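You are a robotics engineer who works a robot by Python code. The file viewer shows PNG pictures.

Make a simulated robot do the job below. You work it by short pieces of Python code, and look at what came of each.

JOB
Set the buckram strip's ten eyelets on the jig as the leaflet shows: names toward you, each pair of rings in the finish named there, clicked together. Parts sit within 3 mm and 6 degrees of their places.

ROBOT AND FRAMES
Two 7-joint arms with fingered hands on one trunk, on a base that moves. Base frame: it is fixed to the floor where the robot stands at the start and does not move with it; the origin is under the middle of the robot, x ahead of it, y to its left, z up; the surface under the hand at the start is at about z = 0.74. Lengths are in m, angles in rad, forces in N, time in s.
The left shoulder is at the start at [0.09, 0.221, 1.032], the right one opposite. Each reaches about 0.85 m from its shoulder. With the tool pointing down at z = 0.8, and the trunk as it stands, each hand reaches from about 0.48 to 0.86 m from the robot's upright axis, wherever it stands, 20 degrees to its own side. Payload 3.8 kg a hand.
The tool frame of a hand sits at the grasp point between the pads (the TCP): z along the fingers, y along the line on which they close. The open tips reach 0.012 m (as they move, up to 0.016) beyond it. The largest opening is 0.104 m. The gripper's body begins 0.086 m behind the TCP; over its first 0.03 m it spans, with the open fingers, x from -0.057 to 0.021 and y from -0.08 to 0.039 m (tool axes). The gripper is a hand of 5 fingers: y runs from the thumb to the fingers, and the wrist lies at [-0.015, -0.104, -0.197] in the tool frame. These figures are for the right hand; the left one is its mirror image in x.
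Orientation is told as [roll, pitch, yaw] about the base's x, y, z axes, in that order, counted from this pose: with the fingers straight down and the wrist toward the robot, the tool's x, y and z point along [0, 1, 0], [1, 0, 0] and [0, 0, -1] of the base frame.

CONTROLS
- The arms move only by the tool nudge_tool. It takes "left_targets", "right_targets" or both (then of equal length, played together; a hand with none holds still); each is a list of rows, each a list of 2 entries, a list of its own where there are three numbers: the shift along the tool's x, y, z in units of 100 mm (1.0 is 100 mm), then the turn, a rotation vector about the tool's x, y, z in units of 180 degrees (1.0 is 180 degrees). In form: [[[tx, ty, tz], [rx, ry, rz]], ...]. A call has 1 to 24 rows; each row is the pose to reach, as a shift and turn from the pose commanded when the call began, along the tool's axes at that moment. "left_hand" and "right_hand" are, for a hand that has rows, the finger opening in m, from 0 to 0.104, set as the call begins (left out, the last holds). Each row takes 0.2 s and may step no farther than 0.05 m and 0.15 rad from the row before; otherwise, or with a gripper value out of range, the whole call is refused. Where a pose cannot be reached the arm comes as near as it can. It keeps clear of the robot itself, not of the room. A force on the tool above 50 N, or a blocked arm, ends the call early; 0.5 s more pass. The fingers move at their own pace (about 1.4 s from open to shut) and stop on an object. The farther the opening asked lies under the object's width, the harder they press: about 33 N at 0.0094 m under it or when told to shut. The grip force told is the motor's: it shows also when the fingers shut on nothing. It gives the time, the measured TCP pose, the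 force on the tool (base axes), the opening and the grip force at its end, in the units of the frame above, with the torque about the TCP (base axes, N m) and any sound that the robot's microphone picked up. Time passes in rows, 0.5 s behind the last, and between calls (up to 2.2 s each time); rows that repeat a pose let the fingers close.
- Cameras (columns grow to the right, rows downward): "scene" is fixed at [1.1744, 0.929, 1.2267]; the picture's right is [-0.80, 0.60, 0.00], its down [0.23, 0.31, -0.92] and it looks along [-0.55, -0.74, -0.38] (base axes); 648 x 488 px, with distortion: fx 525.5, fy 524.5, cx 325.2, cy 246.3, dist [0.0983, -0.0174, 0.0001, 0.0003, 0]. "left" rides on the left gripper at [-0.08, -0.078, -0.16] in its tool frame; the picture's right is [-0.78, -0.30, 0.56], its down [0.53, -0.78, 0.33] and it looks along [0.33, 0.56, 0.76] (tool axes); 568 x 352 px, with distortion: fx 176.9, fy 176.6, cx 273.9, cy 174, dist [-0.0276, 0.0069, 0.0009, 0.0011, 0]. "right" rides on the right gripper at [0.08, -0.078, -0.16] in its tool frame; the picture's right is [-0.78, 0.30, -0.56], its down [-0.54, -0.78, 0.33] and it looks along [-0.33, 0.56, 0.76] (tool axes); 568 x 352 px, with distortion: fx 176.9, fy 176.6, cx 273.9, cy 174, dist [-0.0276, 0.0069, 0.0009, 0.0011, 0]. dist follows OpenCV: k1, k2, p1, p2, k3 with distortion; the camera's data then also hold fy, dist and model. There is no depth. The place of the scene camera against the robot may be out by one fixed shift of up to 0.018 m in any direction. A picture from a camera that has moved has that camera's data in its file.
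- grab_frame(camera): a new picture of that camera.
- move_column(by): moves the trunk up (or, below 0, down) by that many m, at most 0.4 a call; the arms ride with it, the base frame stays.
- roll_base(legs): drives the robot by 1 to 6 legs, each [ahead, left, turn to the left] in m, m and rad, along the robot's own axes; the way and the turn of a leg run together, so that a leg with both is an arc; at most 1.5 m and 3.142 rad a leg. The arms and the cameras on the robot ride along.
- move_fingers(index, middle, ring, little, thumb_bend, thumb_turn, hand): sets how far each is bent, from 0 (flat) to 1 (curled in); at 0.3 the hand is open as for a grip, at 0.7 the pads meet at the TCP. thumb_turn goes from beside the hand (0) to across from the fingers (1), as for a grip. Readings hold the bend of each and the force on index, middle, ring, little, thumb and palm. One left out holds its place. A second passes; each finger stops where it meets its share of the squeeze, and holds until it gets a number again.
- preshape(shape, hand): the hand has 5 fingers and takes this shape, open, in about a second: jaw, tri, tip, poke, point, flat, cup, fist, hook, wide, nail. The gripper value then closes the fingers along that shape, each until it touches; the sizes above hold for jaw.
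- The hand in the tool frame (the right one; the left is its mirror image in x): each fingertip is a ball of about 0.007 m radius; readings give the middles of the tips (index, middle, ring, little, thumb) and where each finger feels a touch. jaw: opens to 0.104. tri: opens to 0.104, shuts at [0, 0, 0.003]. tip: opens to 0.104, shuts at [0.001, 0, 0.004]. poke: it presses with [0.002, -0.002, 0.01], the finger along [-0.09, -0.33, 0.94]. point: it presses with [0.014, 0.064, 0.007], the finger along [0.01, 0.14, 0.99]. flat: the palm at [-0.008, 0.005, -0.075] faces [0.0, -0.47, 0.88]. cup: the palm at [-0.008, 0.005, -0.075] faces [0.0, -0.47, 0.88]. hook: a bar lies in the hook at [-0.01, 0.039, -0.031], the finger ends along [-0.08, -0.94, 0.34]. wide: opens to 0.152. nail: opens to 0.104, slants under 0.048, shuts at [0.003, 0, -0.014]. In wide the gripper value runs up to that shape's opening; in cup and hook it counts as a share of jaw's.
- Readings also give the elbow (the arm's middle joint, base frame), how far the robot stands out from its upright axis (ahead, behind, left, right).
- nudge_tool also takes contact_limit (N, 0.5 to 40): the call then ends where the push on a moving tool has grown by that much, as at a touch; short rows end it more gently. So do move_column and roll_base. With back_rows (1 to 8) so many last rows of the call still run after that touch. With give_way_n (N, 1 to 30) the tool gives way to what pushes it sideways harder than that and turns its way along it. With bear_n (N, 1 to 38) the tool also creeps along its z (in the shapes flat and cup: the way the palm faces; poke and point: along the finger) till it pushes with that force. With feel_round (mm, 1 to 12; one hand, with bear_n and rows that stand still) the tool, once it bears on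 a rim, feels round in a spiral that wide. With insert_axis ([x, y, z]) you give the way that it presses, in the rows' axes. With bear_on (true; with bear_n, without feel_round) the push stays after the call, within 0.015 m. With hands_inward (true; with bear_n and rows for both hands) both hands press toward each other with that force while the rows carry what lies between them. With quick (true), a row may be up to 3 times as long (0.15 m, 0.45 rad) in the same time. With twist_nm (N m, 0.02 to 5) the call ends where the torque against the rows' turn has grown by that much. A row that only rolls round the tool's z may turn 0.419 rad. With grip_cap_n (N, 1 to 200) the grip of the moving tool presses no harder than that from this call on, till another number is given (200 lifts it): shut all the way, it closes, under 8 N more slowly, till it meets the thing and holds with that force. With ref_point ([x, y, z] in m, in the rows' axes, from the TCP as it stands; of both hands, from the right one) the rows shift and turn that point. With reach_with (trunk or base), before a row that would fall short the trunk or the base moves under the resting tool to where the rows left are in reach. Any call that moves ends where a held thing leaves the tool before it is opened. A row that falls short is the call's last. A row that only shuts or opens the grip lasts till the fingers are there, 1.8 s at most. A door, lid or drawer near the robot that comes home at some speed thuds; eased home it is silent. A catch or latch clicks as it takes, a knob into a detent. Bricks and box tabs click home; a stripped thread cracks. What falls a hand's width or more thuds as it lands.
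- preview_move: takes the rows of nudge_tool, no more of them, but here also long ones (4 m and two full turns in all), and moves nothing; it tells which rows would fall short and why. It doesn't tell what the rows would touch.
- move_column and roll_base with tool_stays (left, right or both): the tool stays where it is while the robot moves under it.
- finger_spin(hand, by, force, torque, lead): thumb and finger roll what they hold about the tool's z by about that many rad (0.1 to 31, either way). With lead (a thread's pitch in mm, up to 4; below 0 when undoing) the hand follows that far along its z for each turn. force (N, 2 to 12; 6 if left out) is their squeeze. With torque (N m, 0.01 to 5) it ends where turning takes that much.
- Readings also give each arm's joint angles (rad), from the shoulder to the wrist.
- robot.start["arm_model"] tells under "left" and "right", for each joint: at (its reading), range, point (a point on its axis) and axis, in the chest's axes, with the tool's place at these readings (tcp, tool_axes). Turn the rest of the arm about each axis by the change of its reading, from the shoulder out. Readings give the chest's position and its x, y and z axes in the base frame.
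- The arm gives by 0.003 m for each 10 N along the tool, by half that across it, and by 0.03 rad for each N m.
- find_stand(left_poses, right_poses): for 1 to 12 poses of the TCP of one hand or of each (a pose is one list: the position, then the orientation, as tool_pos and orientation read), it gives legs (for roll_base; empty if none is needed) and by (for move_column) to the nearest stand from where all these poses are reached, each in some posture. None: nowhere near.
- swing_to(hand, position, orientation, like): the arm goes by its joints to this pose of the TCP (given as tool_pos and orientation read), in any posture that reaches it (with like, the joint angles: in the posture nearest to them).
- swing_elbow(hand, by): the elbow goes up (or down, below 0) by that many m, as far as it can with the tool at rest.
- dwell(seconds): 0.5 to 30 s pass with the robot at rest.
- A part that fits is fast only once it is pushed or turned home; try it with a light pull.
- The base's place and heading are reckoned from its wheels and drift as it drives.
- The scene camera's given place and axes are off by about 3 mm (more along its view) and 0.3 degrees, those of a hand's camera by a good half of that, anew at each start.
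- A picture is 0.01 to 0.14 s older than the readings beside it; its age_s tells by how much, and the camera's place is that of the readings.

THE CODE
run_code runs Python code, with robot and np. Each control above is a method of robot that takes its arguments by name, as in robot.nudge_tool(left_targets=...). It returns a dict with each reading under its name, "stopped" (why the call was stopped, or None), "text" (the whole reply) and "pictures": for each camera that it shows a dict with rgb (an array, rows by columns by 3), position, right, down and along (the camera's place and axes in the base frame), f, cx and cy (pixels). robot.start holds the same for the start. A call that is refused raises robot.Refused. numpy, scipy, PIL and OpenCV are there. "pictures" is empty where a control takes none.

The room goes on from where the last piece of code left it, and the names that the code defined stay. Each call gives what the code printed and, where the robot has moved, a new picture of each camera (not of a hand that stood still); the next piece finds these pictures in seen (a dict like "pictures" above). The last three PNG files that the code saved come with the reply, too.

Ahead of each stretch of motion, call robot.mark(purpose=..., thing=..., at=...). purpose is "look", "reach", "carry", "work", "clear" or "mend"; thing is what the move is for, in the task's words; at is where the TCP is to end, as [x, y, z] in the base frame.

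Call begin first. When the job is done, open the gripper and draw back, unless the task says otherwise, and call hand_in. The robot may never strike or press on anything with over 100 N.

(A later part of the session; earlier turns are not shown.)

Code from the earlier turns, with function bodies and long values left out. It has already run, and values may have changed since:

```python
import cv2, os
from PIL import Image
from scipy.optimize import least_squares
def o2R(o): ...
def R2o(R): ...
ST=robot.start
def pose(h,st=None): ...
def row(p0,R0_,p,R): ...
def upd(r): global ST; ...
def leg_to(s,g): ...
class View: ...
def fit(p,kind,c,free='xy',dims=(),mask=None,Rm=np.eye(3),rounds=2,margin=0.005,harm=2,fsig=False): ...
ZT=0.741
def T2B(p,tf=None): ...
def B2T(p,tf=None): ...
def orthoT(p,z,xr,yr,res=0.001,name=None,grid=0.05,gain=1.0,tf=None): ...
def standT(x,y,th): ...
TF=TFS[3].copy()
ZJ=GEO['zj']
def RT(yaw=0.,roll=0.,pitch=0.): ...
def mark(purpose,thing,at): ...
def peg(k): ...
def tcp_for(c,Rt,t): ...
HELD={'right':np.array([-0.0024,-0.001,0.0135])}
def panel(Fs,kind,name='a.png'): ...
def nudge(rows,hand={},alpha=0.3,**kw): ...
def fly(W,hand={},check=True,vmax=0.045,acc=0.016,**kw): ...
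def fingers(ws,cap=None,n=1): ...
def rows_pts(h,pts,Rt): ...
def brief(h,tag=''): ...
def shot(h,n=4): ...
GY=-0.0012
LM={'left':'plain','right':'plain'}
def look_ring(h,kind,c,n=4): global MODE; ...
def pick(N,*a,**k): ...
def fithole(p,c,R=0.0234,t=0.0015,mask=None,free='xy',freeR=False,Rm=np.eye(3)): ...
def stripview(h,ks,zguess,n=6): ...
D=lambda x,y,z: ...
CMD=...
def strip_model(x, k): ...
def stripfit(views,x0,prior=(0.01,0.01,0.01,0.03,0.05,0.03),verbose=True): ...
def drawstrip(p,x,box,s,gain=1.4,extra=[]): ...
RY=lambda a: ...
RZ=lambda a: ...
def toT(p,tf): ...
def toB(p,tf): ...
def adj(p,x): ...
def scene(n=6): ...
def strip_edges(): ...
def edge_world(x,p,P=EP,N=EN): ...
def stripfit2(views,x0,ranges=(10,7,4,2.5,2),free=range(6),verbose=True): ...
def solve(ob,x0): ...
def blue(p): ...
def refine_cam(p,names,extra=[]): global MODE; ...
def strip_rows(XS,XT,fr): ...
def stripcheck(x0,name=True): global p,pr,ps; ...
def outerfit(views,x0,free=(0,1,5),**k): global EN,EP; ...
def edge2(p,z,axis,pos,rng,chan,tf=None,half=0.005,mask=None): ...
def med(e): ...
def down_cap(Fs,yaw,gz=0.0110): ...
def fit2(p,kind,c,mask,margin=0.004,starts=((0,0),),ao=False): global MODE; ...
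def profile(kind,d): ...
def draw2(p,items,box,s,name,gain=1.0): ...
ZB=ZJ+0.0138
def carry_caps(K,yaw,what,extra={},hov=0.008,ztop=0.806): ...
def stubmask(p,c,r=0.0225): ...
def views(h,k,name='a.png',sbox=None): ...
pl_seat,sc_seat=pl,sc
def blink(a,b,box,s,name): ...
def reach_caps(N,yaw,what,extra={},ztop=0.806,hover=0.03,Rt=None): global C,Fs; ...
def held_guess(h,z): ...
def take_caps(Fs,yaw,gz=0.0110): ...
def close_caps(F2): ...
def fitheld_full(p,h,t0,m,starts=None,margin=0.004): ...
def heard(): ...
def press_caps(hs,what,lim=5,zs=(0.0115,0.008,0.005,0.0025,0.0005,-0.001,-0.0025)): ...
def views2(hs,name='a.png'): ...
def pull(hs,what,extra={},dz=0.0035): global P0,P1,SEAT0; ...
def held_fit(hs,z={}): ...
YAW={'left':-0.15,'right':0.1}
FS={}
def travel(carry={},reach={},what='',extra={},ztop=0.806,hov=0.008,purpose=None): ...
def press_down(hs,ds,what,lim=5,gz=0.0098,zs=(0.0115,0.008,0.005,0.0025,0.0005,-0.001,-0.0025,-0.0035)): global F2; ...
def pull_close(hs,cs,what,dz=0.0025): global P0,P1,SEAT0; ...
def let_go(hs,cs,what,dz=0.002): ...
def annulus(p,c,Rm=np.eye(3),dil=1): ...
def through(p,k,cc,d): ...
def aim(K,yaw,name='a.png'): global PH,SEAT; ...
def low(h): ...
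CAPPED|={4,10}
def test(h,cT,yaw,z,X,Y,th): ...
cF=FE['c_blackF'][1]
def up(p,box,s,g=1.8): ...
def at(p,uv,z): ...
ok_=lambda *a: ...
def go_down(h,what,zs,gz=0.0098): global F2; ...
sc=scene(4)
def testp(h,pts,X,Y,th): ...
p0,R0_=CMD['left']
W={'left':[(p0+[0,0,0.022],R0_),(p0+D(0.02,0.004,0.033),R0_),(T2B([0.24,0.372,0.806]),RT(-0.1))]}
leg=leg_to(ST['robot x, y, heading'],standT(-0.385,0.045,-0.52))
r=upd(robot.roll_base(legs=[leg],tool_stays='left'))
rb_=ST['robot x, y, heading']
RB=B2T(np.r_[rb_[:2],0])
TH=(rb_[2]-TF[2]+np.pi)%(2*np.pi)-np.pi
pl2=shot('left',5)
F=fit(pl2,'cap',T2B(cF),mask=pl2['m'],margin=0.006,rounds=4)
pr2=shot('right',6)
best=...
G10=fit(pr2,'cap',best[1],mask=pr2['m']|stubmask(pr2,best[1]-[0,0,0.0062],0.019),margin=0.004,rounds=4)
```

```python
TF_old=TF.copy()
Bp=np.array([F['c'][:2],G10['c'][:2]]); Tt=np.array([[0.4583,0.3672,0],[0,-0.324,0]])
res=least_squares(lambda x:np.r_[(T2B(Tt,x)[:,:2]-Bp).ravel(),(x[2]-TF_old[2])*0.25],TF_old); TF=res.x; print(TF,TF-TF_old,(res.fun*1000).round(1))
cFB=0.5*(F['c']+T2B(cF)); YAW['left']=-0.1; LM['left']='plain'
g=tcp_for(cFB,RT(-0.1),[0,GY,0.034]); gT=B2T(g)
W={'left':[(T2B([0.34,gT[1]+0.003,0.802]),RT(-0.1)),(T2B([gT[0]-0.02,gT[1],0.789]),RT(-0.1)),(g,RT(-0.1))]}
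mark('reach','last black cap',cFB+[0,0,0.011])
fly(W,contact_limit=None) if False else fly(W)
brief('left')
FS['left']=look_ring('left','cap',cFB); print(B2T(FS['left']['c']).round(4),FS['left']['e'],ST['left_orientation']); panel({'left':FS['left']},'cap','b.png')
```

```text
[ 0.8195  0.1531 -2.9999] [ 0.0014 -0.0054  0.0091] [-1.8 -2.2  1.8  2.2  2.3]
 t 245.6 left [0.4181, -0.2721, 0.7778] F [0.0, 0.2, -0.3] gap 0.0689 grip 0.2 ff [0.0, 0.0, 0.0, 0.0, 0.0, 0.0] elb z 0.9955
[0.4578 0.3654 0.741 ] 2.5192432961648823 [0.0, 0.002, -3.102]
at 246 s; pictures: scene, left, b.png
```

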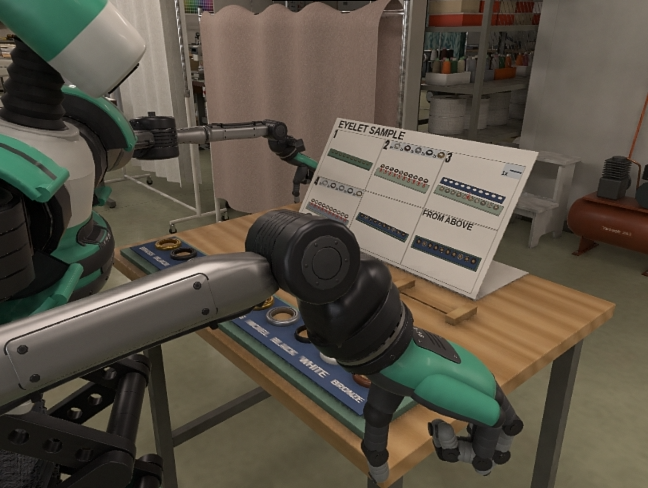

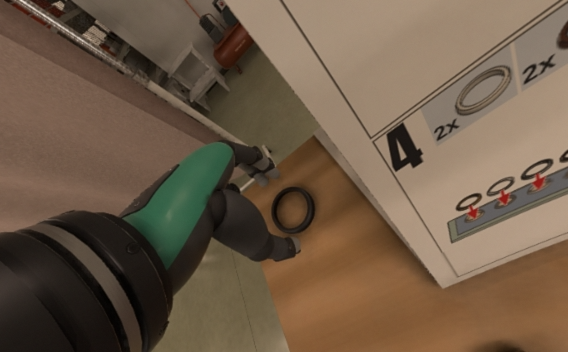

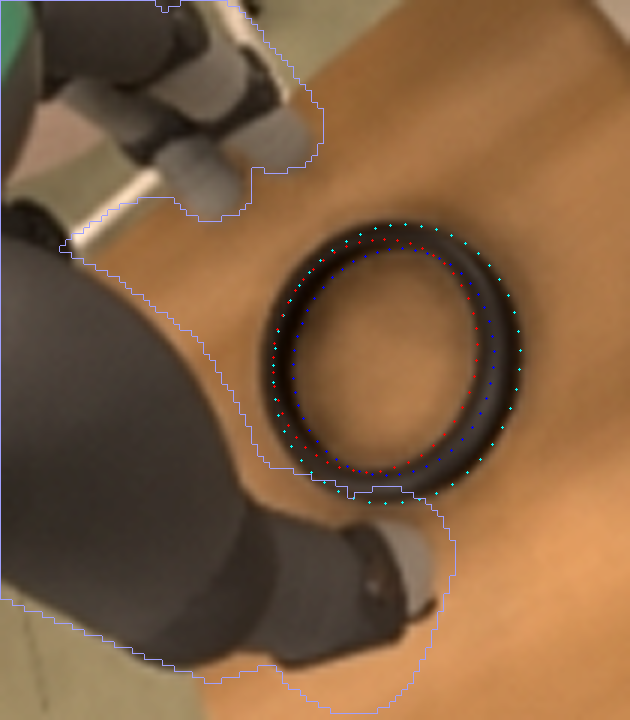

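```python
if go_down('left','last black cap',(0.018,0.0105,0.0055,0.002,0.0),gz=0.0095):
    fingers({'left':0.0},cap=6,n=2); brief('left'); held_fit(['left'])
```

```text
left at grip height [-1.  -3.1 10.6] e 2.1 F [-1.3, -0.3, 4.6] [0.3, 2.9, 0.0, 0.1, 0.3, 0.0] 0.7511 [None, [0.0111, 0.0411, 0.0117], None, None, [-0.0039, -0.0471, 0.0115]]
 t 247.9 left [0.4155, -0.2735, 0.7514] F [-1.6, 0.5, 4.4] gap 0.0542 grip 0.1 ff [2.0, 1.0, 0.0, 0.0, 1.7, 0.1] elb z 0.9856
    | left_mean force: [-0.49, 0.02, 3.89]
    | left_touch: [[-0.0116, 0.0311, 0.0108], [0.013, 0.0327, 0.0116], -, -, [-0.0031, -0.0387, 0.0102]]
left guess [ 0.  -2.7 11. ] held [ 1.6 -3.3 11. ] e 2.5 tips [[-0.0095, 0.0307, 0.0041], [0.0087, 0.0343, 0.0041]] [0.0006, -0.0359, 0.0038]
at 248 s; pictures: scene, left, b.png, a.png
```

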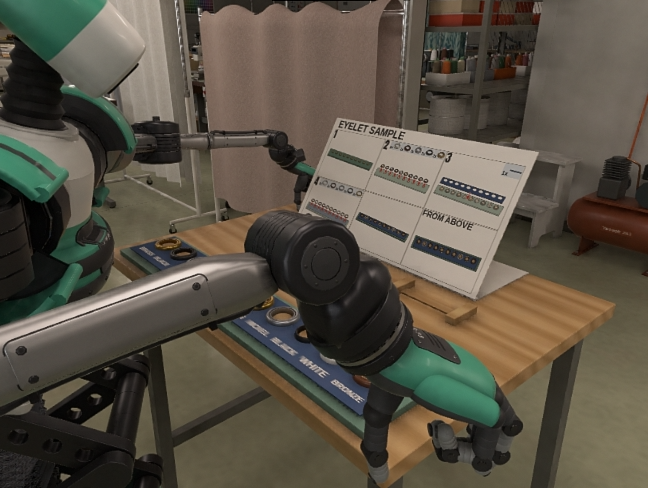

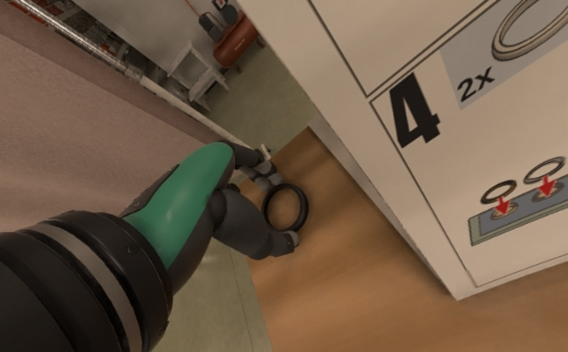

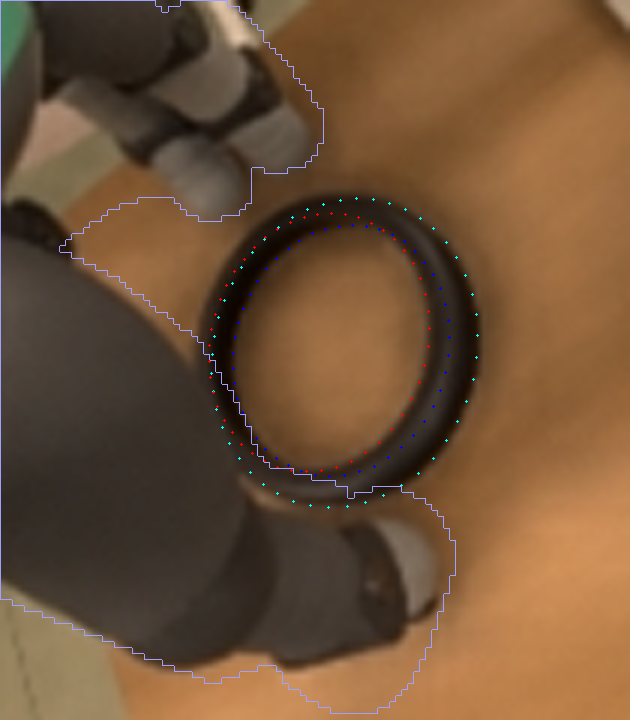

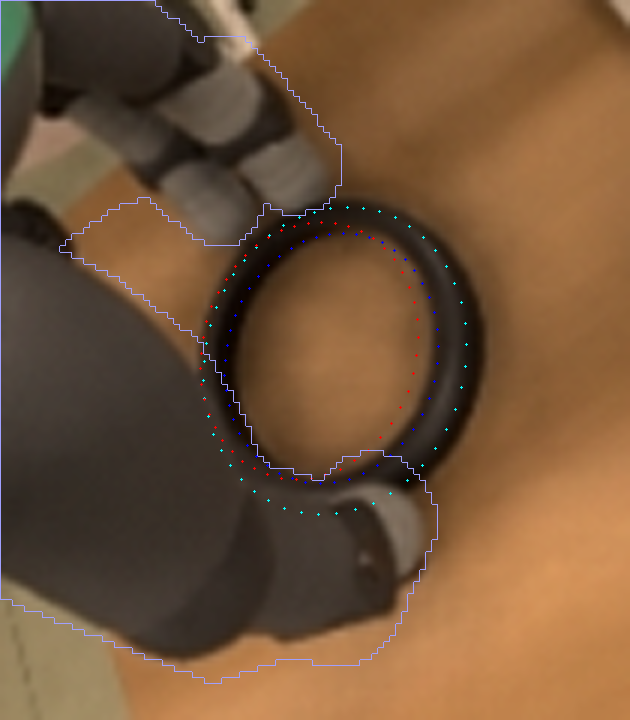

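```python
upd(robot.dwell(seconds=0.5)); brief('left'); print(ST['left_fingertips'])
p=shot('left',5); p0,R_=p['tool']; c=p0+R_@np.array([-0.0008,-0.004,0.0108]); c[2]=ZT
Fh=look_ring('left','cap',c); print((Fh['t']*1000).round(1),Fh['e']); panel({'left':Fh},'cap')
```

```text
t 248.4 left [0.4152, -0.2736, 0.7514] F [-0.2, 0.9, 3.5] gap 0.0514 grip 4.8 ff [1.4, 2.3, 0.0, 0.0, 1.2, 0.0] elb z 0.9856
    | left_mean force: [-0.95, -0.33, 3.86]
    | left_touch: [[-0.0127, 0.0314, 0.0111], [0.0095, 0.0263, 0.0104], -, -, [-0.0015, -0.0344, 0.0076]]
[[-0.0095, 0.0307, 0.0041], [0.0096, 0.0297, 0.0042], [0.0249, -0.0069, -0.056], [0.0361, -0.0085, -0.0613], [0.0001, -0.0369, 0.0024]]
[-0.7 -3.9 11. ] 2.545890761733204
at 248 s; pictures: scene, left, a.png
```

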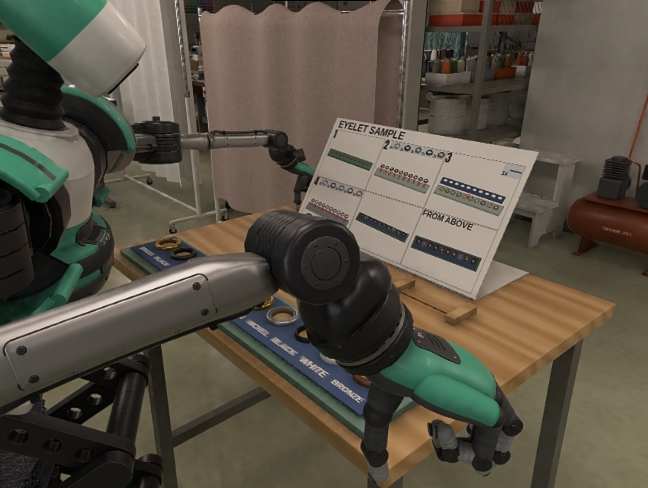

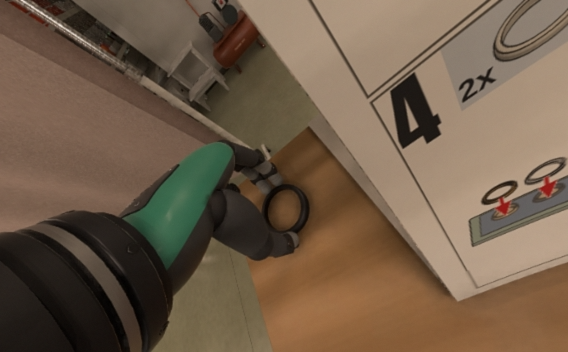

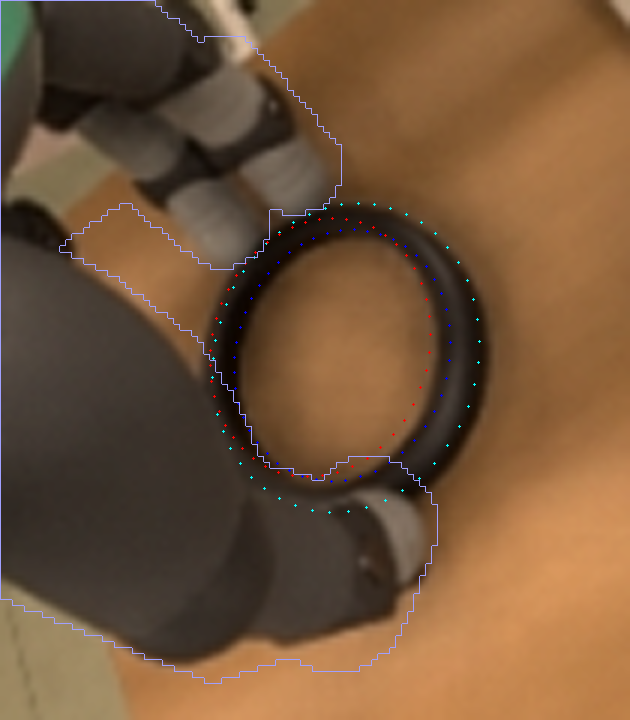

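```python
print(B2T(CMD['left'][0]))
pz=CMD['left'][0]+[0,0,0.0012]
nudge({'left':rows_pts('left',[pz]*4,CMD['left'][1])},{'left':0.0},grip_cap_n=6)
brief('left'); print(ST['left_fingertips'])
p0,R_=CMD['left']; c=p0+R_@np.array([-0.001,-0.0045,0.0108]); c[2]=ZT
Fh=look_ring('left','cap',c); print((Fh['t']*1000).round(1),Fh['e']); panel({'left':Fh},'cap')
```

```text
[0.4594 0.3657 0.7505]
 t 249.4 left [0.4154, -0.275, 0.7514] F [-0.7, 0.6, 1.1] gap 0.0484 grip 4.9 ff [2.9, 1.9, 0.0, 0.1, 4.5, 0.0] elb z 0.984
    | left_mean force: [-0.01, 0.17, 1.28]
    | left_touch: [[-0.0094, 0.0256, 0.0069], [0.0061, 0.0241, 0.0053], -, -, [0.0001, -0.03, 0.0062]]
[[-0.0098, 0.0295, 0.0039], [0.0096, 0.0297, 0.0042], [0.0248, -0.0056, -0.0624], [0.0364, -0.0066, -0.0679], [-0.0003, -0.035, 0.0029]]
[-1.5 -5.  10.9] 2.3990507790731574
at 249 s; pictures: scene, left, a.png
```

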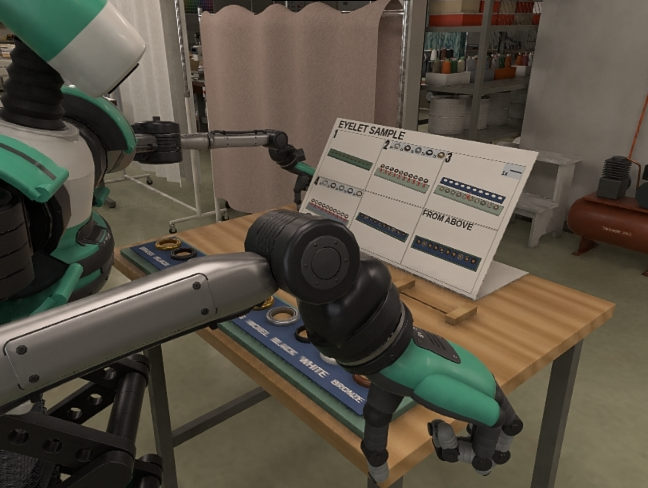

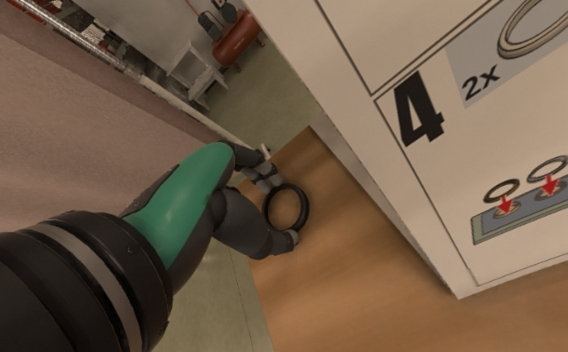

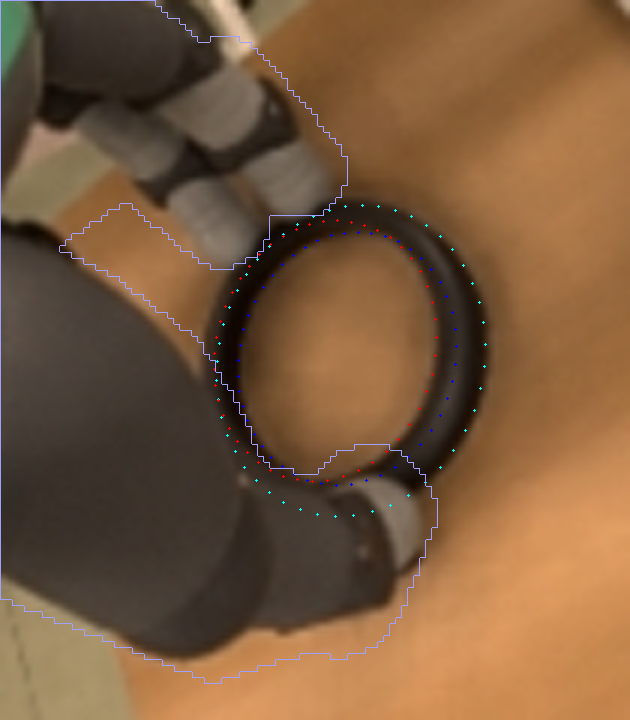

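```python
HELD['left']=Fh['t']*[0.8,0.95,1]; h='left'; YAW[h]=-0.6
c=peg(8).copy(); c[2]=ZB+0.008; g=tcp_for(c,RT(-0.6),HELD[h]); gT=B2T(g)
from scipy.interpolate import PchipInterpolator
save=CMD[h]; pT=B2T(save[0])
ctrl=np.array([[pT[0],pT[1],pT[2]+0.009,-0.1],[pT[0]-0.012,pT[1],0.782,-0.1],[0.40,0.367,0.801,-0.1],[0.31,0.352,0.806,-0.1],[0.262,0.29,0.806,-0.12],[0.243,0.16,0.806,-0.2],[0.193,-0.02,0.806,-0.4],[0.10,-0.132,0.806,-0.53],[gT[0]+0.022,gT[1]+0.007,0.804,-0.6],[gT[0],gT[1],gT[2],-0.6]])
s=np.r_[0,np.cumsum(np.linalg.norm(np.diff(ctrl[:,:3],axis=0),axis=1))]; P=PchipInterpolator(s,ctrl)
ss=np.linspace(0,s[-1],2000); pp=P(ss); L=np.r_[0,np.cumsum(np.linalg.norm(np.diff(pp[:,:3],axis=0),axis=1))]; print(L[-1])
m=22; v=np.minimum(np.minimum(np.arange(1,m+1)*0.016,np.arange(m,0,-1)*0.0125),0.049); print(v.sum()); f=np.cumsum(v)/v.sum()*L[-1]
pts=P(np.interp(f,L,ss))
rows=rows_pts(h,[save[0]+[0,0,z] for z in (0.003,0.009)],save[1])+[row(*save,T2B(q[:3]),RT(q[3])) for q in pts]
print(len(rows),np.linalg.norm(np.diff(np.array([r_[0] for r_ in rows]),axis=0),axis=1).max()*0.1)
pv=robot.preview_move(left_targets=rows)['text']; print(pv.split('\n')[0])
assert pv.startswith('every row')
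mark('carry','black cap to the last BLACK place',g-[0,0,0.015])
nudge({h:rows}); brief(h); assert not ST['stopped']
print(aim({'left':8},YAW))
```

```text
0.8287081717206506
0.9550000000000002
24 0.042519503462128565
every row is in reach
 t 254.7 left [0.788, 0.3344, 0.7901] F [0.2, 0.1, -0.1] gap 0.0472 grip 5.1 ff [1.9, 1.8, 0.0, 0.0, 3.7, 0.1] elb z 0.9055
    | left_touch: [[-0.0092, 0.0252, 0.0058], [0.0066, 0.0239, 0.0062], -, -, [0.0004, -0.0295, 0.0063]]
    left 6 cap [-0.7 -0.8] 7.5
    left 9 cap [-1.4  2. ] 9.5
    left 10 cap [-1.6  2.3] 5.3
   through the cap: [-1.7  0.8] [(3229, -1, 1), (3237, 0, 1), (3241, -3, 0), (3245, -3, 1)]
left place 8 neighbours T [-1.2  1.4  0. ] held was [-1.2 -4.7 10.9] now [-2.1 -5.7 10.9] e 2.5 gap 0.0472 grip 5.1
   move T [ -1.4   2.6 -16.1]
True
at 255 s; pictures: scene, left, a.png
```

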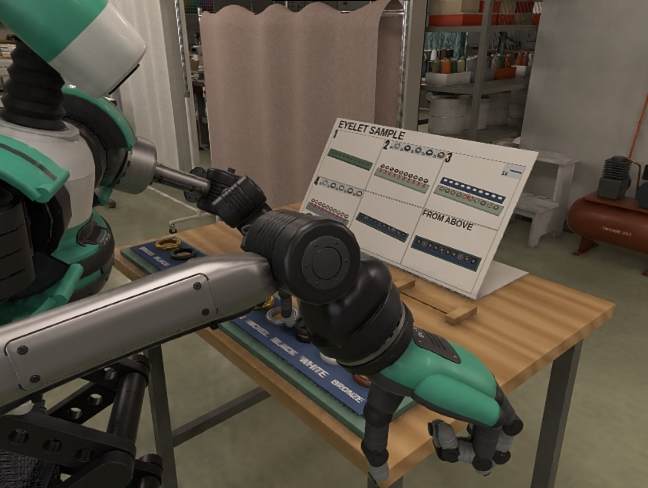

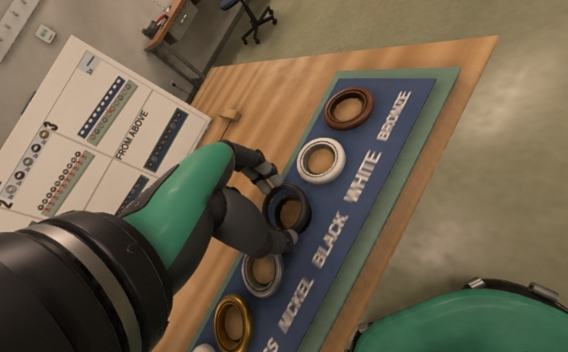

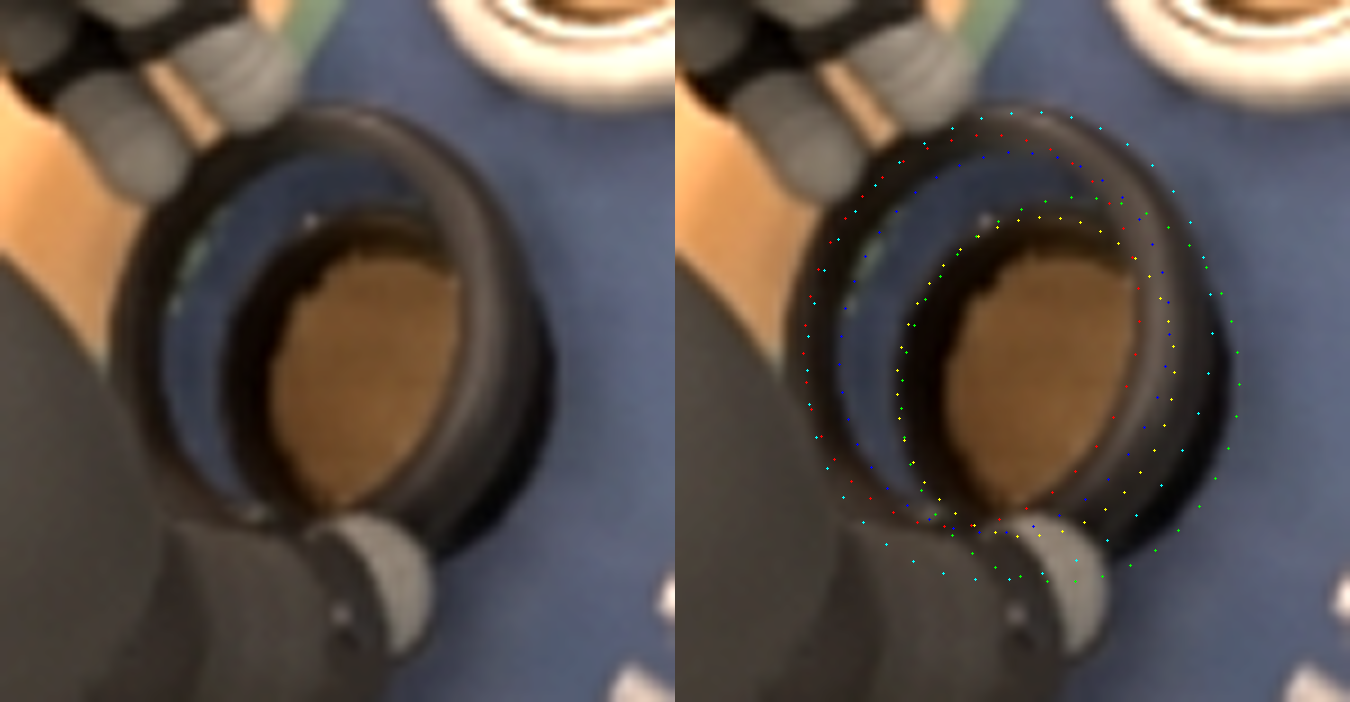

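```python
SEAT['left']=(SEAT['left'][0]+RT(-0.6)@np.array([-0.0003,-0.0003,0]),SEAT['left'][1])
ok=press_down(['left'],[],'black cap: press till it clicks'); print(ok,heard())
if 'snap' in ''.join(heard()):
    if ST['left_ft_force'][2]>3 and not ST['stopped']: print('note: pressing')
    else: pull_close(['left'],[],'black cap: light pull to check the click',dz=0.003)
```

```text
STOP: stopped in row 8 (left hand): the force on the tool changed by as much as was asked; the commanded pose now lies on the row's line, as far along as the tool got
 t 256.8 left [0.7914, 0.3318, 0.7737] F [-0.3, 0.9, 2.2] gap 0.0477 grip 5.0 ff [2.3, 2.2, 0.0, 0.0, 4.1, 0.0] elb z 0.8995
    | left_touch: [[-0.0088, 0.0259, 0.006], [0.0062, 0.024, 0.0064], -, -, [-0.0004, -0.0286, 0.0048]]
    | heard: snap
    | stopped in row 8 (left hand): the force on the tool changed by as much as was asked; the commanded pose now lies on the row's line, as far along as the tool got
   off seat [0.3 1.1 1.3] torque [0.03, 0.01, -0.03]
True ['heard: snap']
 t 257.7 left [0.7901, 0.3299, 0.7757] F [-0.2, 0.8, 1.9] gap 0.0452 grip 5.0 ff [1.8, 1.4, 0.0, 0.0, 2.9, 0.0] elb z 0.9
    | left_touch: [[-0.0081, 0.024, 0.0082], [0.0041, 0.0237, 0.0085], -, -, [-0.0015, -0.0285, 0.0087]]
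   rose [-0.9 -1.2  2.8]
at 258 s; pictures: scene, left, a.png, c.png
```

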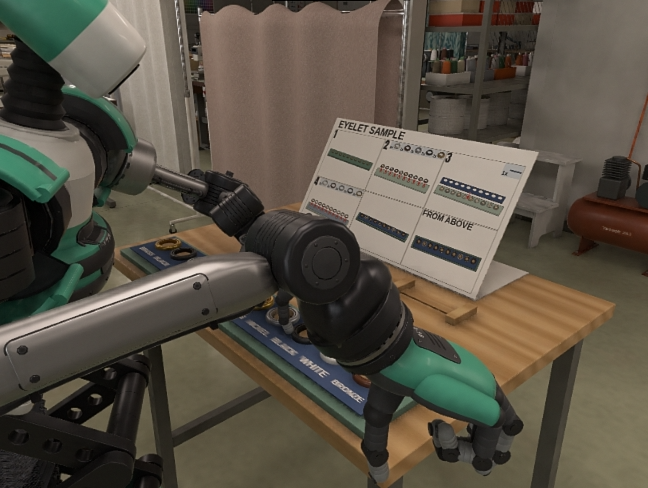

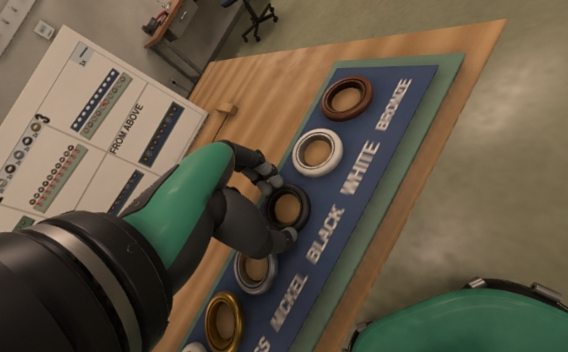

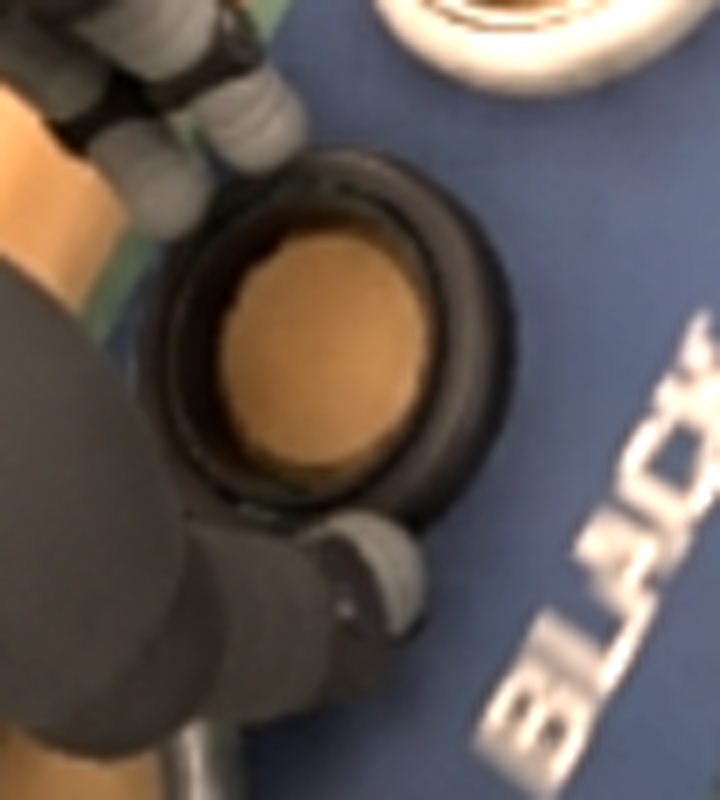

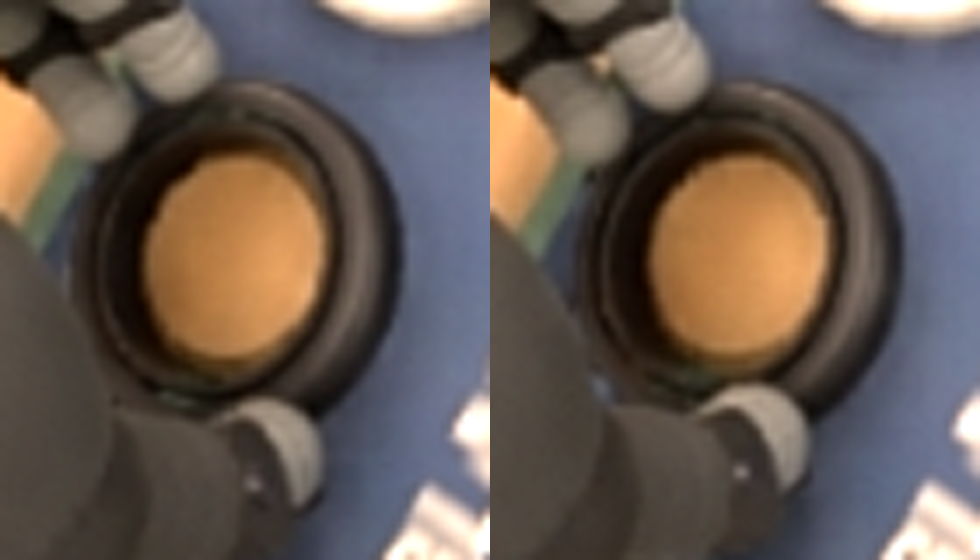

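```python
let_go(['left'],[],'last eyelet',dz=0.0003); CAPPED.add(8)
pnear=shot('left',6)
p0,R0_=CMD['left']; g=T2B([0.12,-0.08,0.94])
mark('clear','hands clear of the finished strip',g)
fly({'left':[(p0+[0,0,0.035],R0_),(p0+D(0.03,0.015,0.08),R0_),(g,RT(-0.5))]},hand={'left':0.085})
brief('left'); brief('right')
pend=shot('left',8); sc=scene(8); prend=shot('right',6)
Image.fromarray(cv2.resize(np.clip(pend['rgb']*1.4,0,255).astype(np.uint8),None,fx=3,fy=3,interpolation=cv2.INTER_CUBIC)).save('a.png')
orthoT(pend,0.766,(-0.11,0.08),(-0.42,0.42),0.0006,'b.png',gain=1.5);
```

```text
t 258.5 left [0.7903, 0.3314, 0.7753] F [0.9, 0.8, -0.8] gap 0.0497 grip 0.1 ff [0.0, 0.0, 0.0, 0.0, 0.0, 0.0] elb z 0.8981
 t 260.9 left [0.6885, 0.2143, 0.9405] F [-0.6, -0.8, 0.3] gap 0.0833 grip 0.0 ff [0.0, 0.0, 0.1, 0.0, 0.1, 0.1] elb z 0.9835
 t 260.9 right [0.925, 0.7339, 0.8982] F [-0.6, -1.0, -0.7] gap 0.0658 grip 0.0 ff [0.1, 0.0, 0.1, 0.0, 0.0, 0.1] elb z 1.0465
at 261 s; pictures: scene, left, a.png, b.png
```

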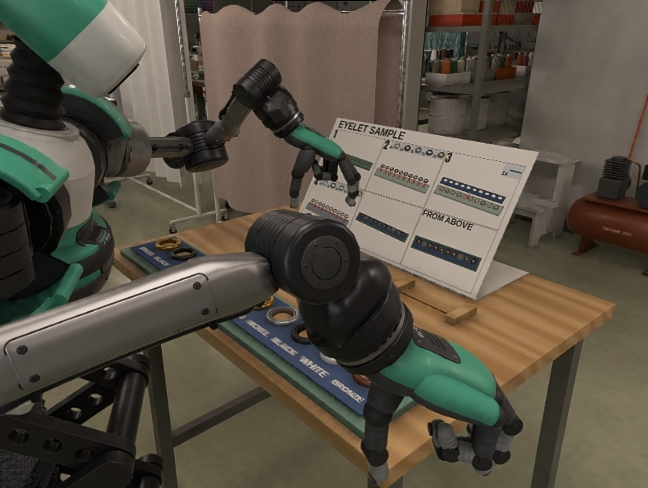

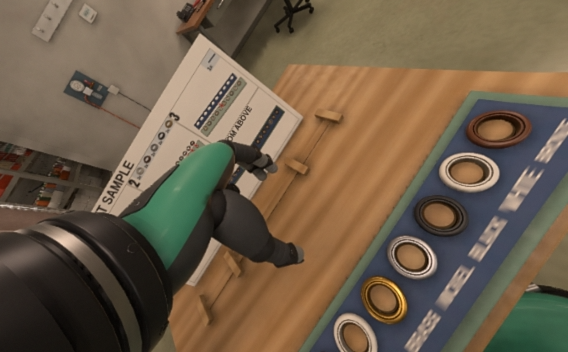

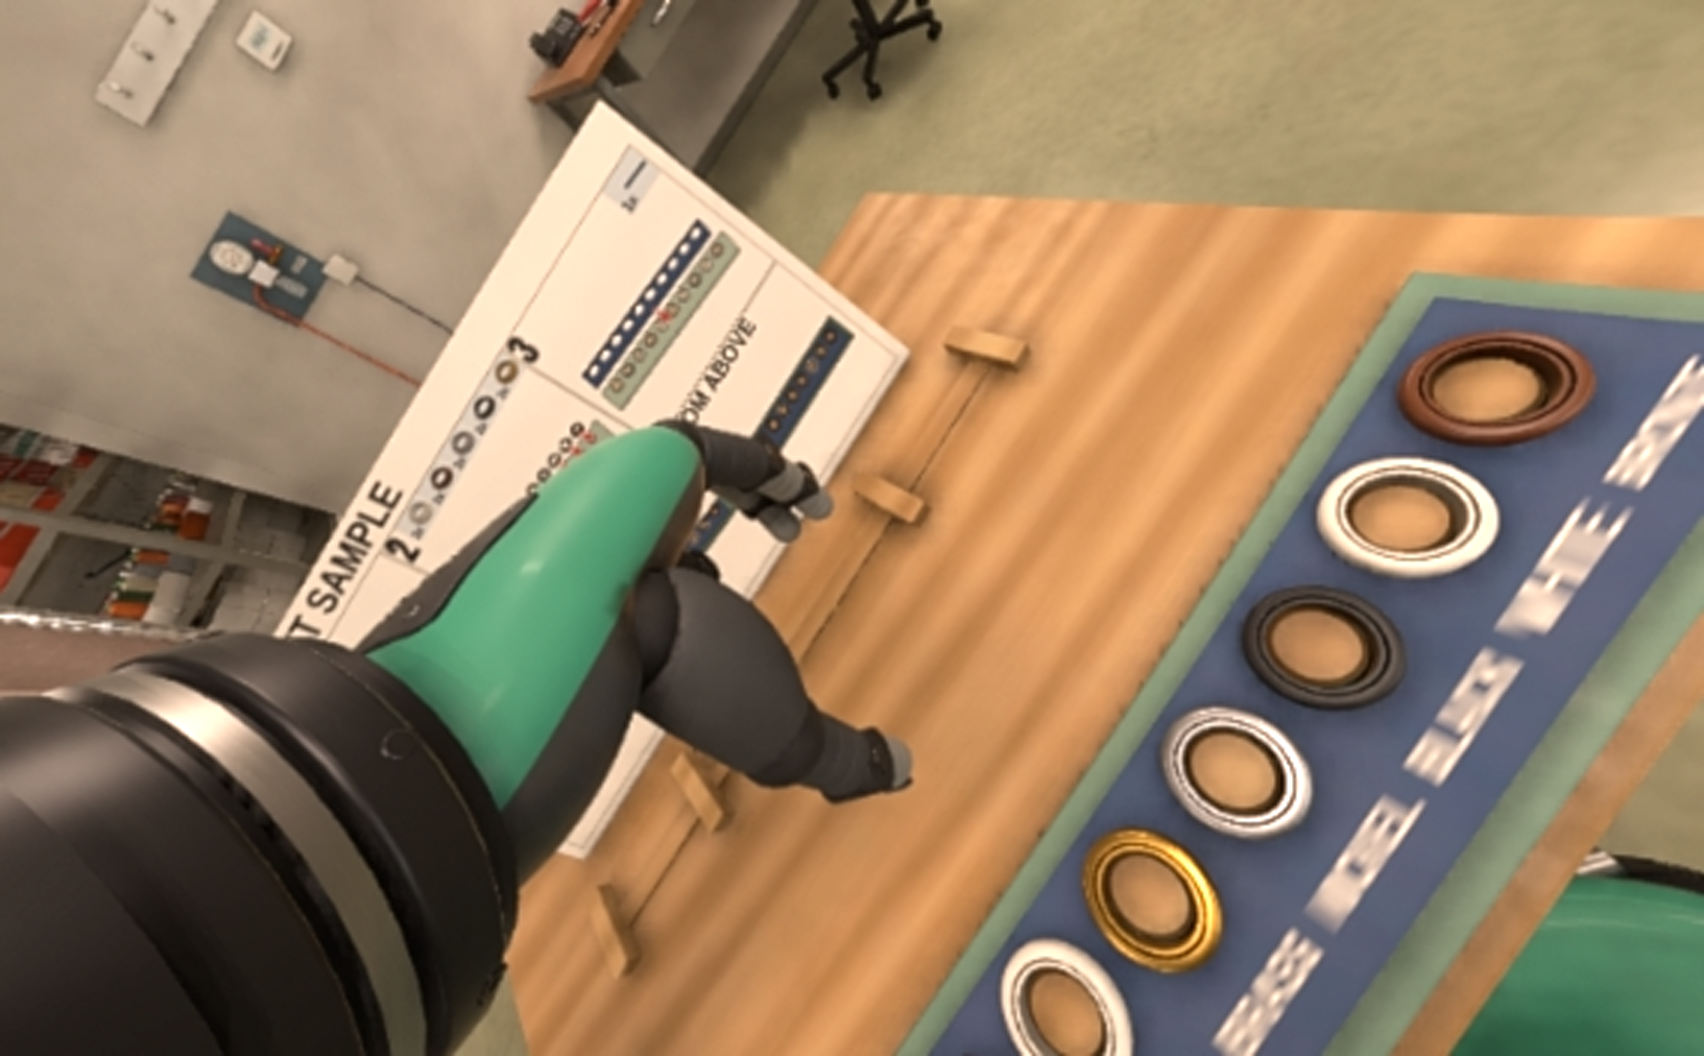

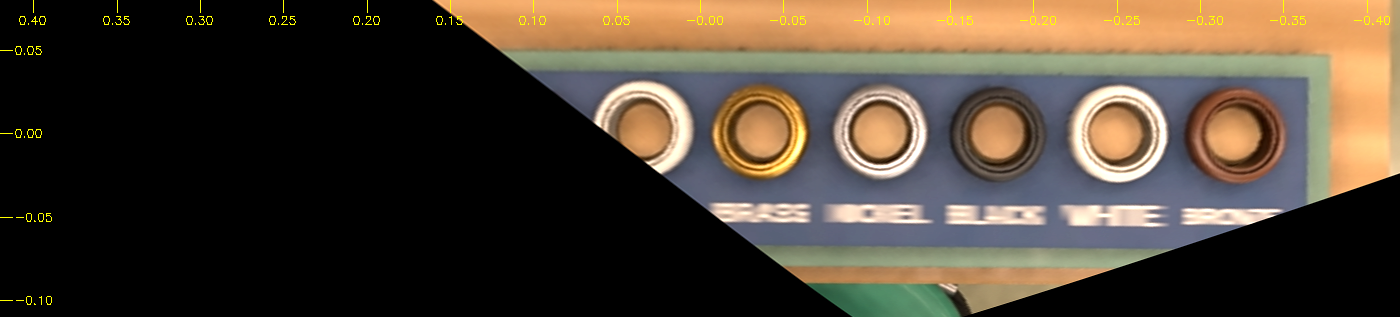

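```python
def pegfit(p,k):
    # the peg's top, seen through the ring
    c=peg(k)+[0,0,0.0062]; V=View(p,'cap',c,mask=p['m'],margin=0.003)
    if not V.ok or V.frac<0.9: return None
    F=fit(p,'cap',c,mask=p['m']|stubmask(p,peg(k),0.019),margin=0.003,rounds=3)
    return F
for nm,p in (('end',pend),('near',pnear),('place1',None)):
    if p is None: continue
    for k in range(1,11):
        F=pegfit(p,k)
        if F: print(nm,k,((B2T(F['c'])-B2T(peg(k)))*1000).round(1)[:2],round(F['e'],1))
Image.fromarray(np.hstack([draw2(sc,[],(105,222,225,282),8,None,1.6),draw2(sc,[],(225,295,345,355),8,None,1.6)])).save('a.png')
```

```text
end 6 [ 1.1 -0.2] 12.8
end 7 [-0.2  0.2] 20.7
end 8 [-0.3  1.1] 3.4
end 9 [-0.2  1. ] 16.2
end 10 [-0.1  0.4] 6.6
near 6 [ 0.8 -1.1] 7.2
near 9 [0.2 1. ] 12.9
near 10 [-0.8  2. ] 5.7
at 261 s; pictures: a.png
```

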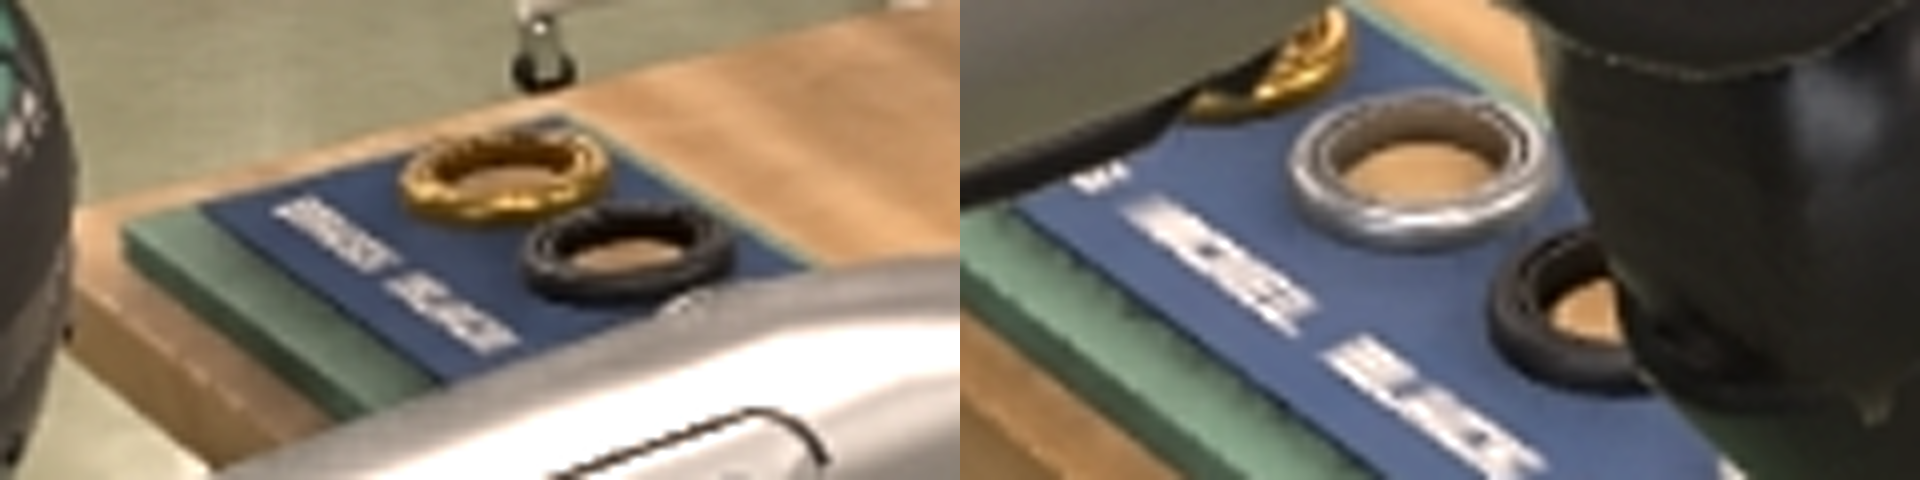

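```python
for nm,p in (('end',pend),('near',pnear)):
    ys=np.arange(-0.35,0.1,0.012); xs=np.arange(-0.06,0.03,0.01)
    print(nm,'strip near',med(edge2(p,0.7605,0,-0.0697,ys,'bg',mask=p['m'])),'far',med(edge2(p,0.7605,0,0.037,ys,'bg',mask=p['m'],half=0.004)),'right end',med(edge2(p,0.7605,1,-0.371,xs,'bg',mask=p['m'])),
      '| jig near',med(edge2(p,ZJ,0,-0.0852,ys,'gr',mask=p['m'])),'far',med(edge2(p,ZJ,0,0.0491,ys,'gr',mask=p['m'])),'end',med(edge2(p,ZJ,1,-0.386,xs,'gr',mask=p['m'],half=0.008)))
p=prend; print('right cam: strip near',med(edge2(p,0.7605,0,-0.0697,np.arange(-0.36,-0.28,0.01),'bg',half=0.008)),'far',med(edge2(p,0.7605,0,0.037,np.arange(-0.37,-0.34,0.005),'bg',half=0.008)),'end',med(edge2(p,0.7605,1,-0.371,xs,'bg',half=0.008)),
   '| jig near',med(edge2(p,ZJ,0,-0.0852,np.arange(-0.37,-0.28,0.01),'gr',half=0.008)),'far',med(edge2(p,ZJ,0,0.0491,np.arange(-0.375,-0.3,0.01),'gr',half=0.008)),'end',med(edge2(p,ZJ,1,-0.386,xs,'gr',half=0.008)))
# left end in the scene camera: now against just after the first eyelet
for nm,q,tf in (('then',sc_seat,TF_old),('now',sc,TF)):
    print(nm,'strip near',med(edge2(q,0.7605,0,-0.0697,np.arange(0.24,0.365,0.012),'bg',tf=tf)),'jig near',med(edge2(q,ZJ,0,-0.0852,np.arange(0.24,0.365,0.012),'gr',tf=tf,half=0.03)))
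for k in (1,2,7):
    F=fit(sc,'cap',peg(k)+[0,0,0.0062],mask=stubmask(sc,peg(k),0.019),margin=0.002,rounds=3); print('scene',k,((B2T(F['c'])-B2T(peg(k)))*1000).round(1)[:2])
Image.fromarray(np.hstack([draw2(q,[],(105,225,195,280),10,None,1.6) for q in (sc_seat,sc)])).save('a.png')
```

```text
end strip near (-69.2, 18) far (35.9, 37) right end (-368.0, 6) | jig near (-83.1, 13) far (50.3, 38) end (-386.6, 6)
near strip near (-70.3, 22) far (35.1, 21) right end (-367.7, 9) | jig near (-85.5, 21) far (47.5, 22) end (-385.9, 9)
right cam: strip near (-71.8, 5) far (34.3, 6) end (-371.2, 9) | jig near (-89.1, 6) far (47.8, 8) end (-392.1, 9)
then strip near (-67.6, 11) jig near (-92.9, 11)
now strip near (-69.0, 11) jig near (-92.9, 11)
scene 1 [-0.4 -1.7]
scene 2 [2.6 2.8]
scene 7 [-0.1 -0.4]
at 261 s; pictures: a.png
```

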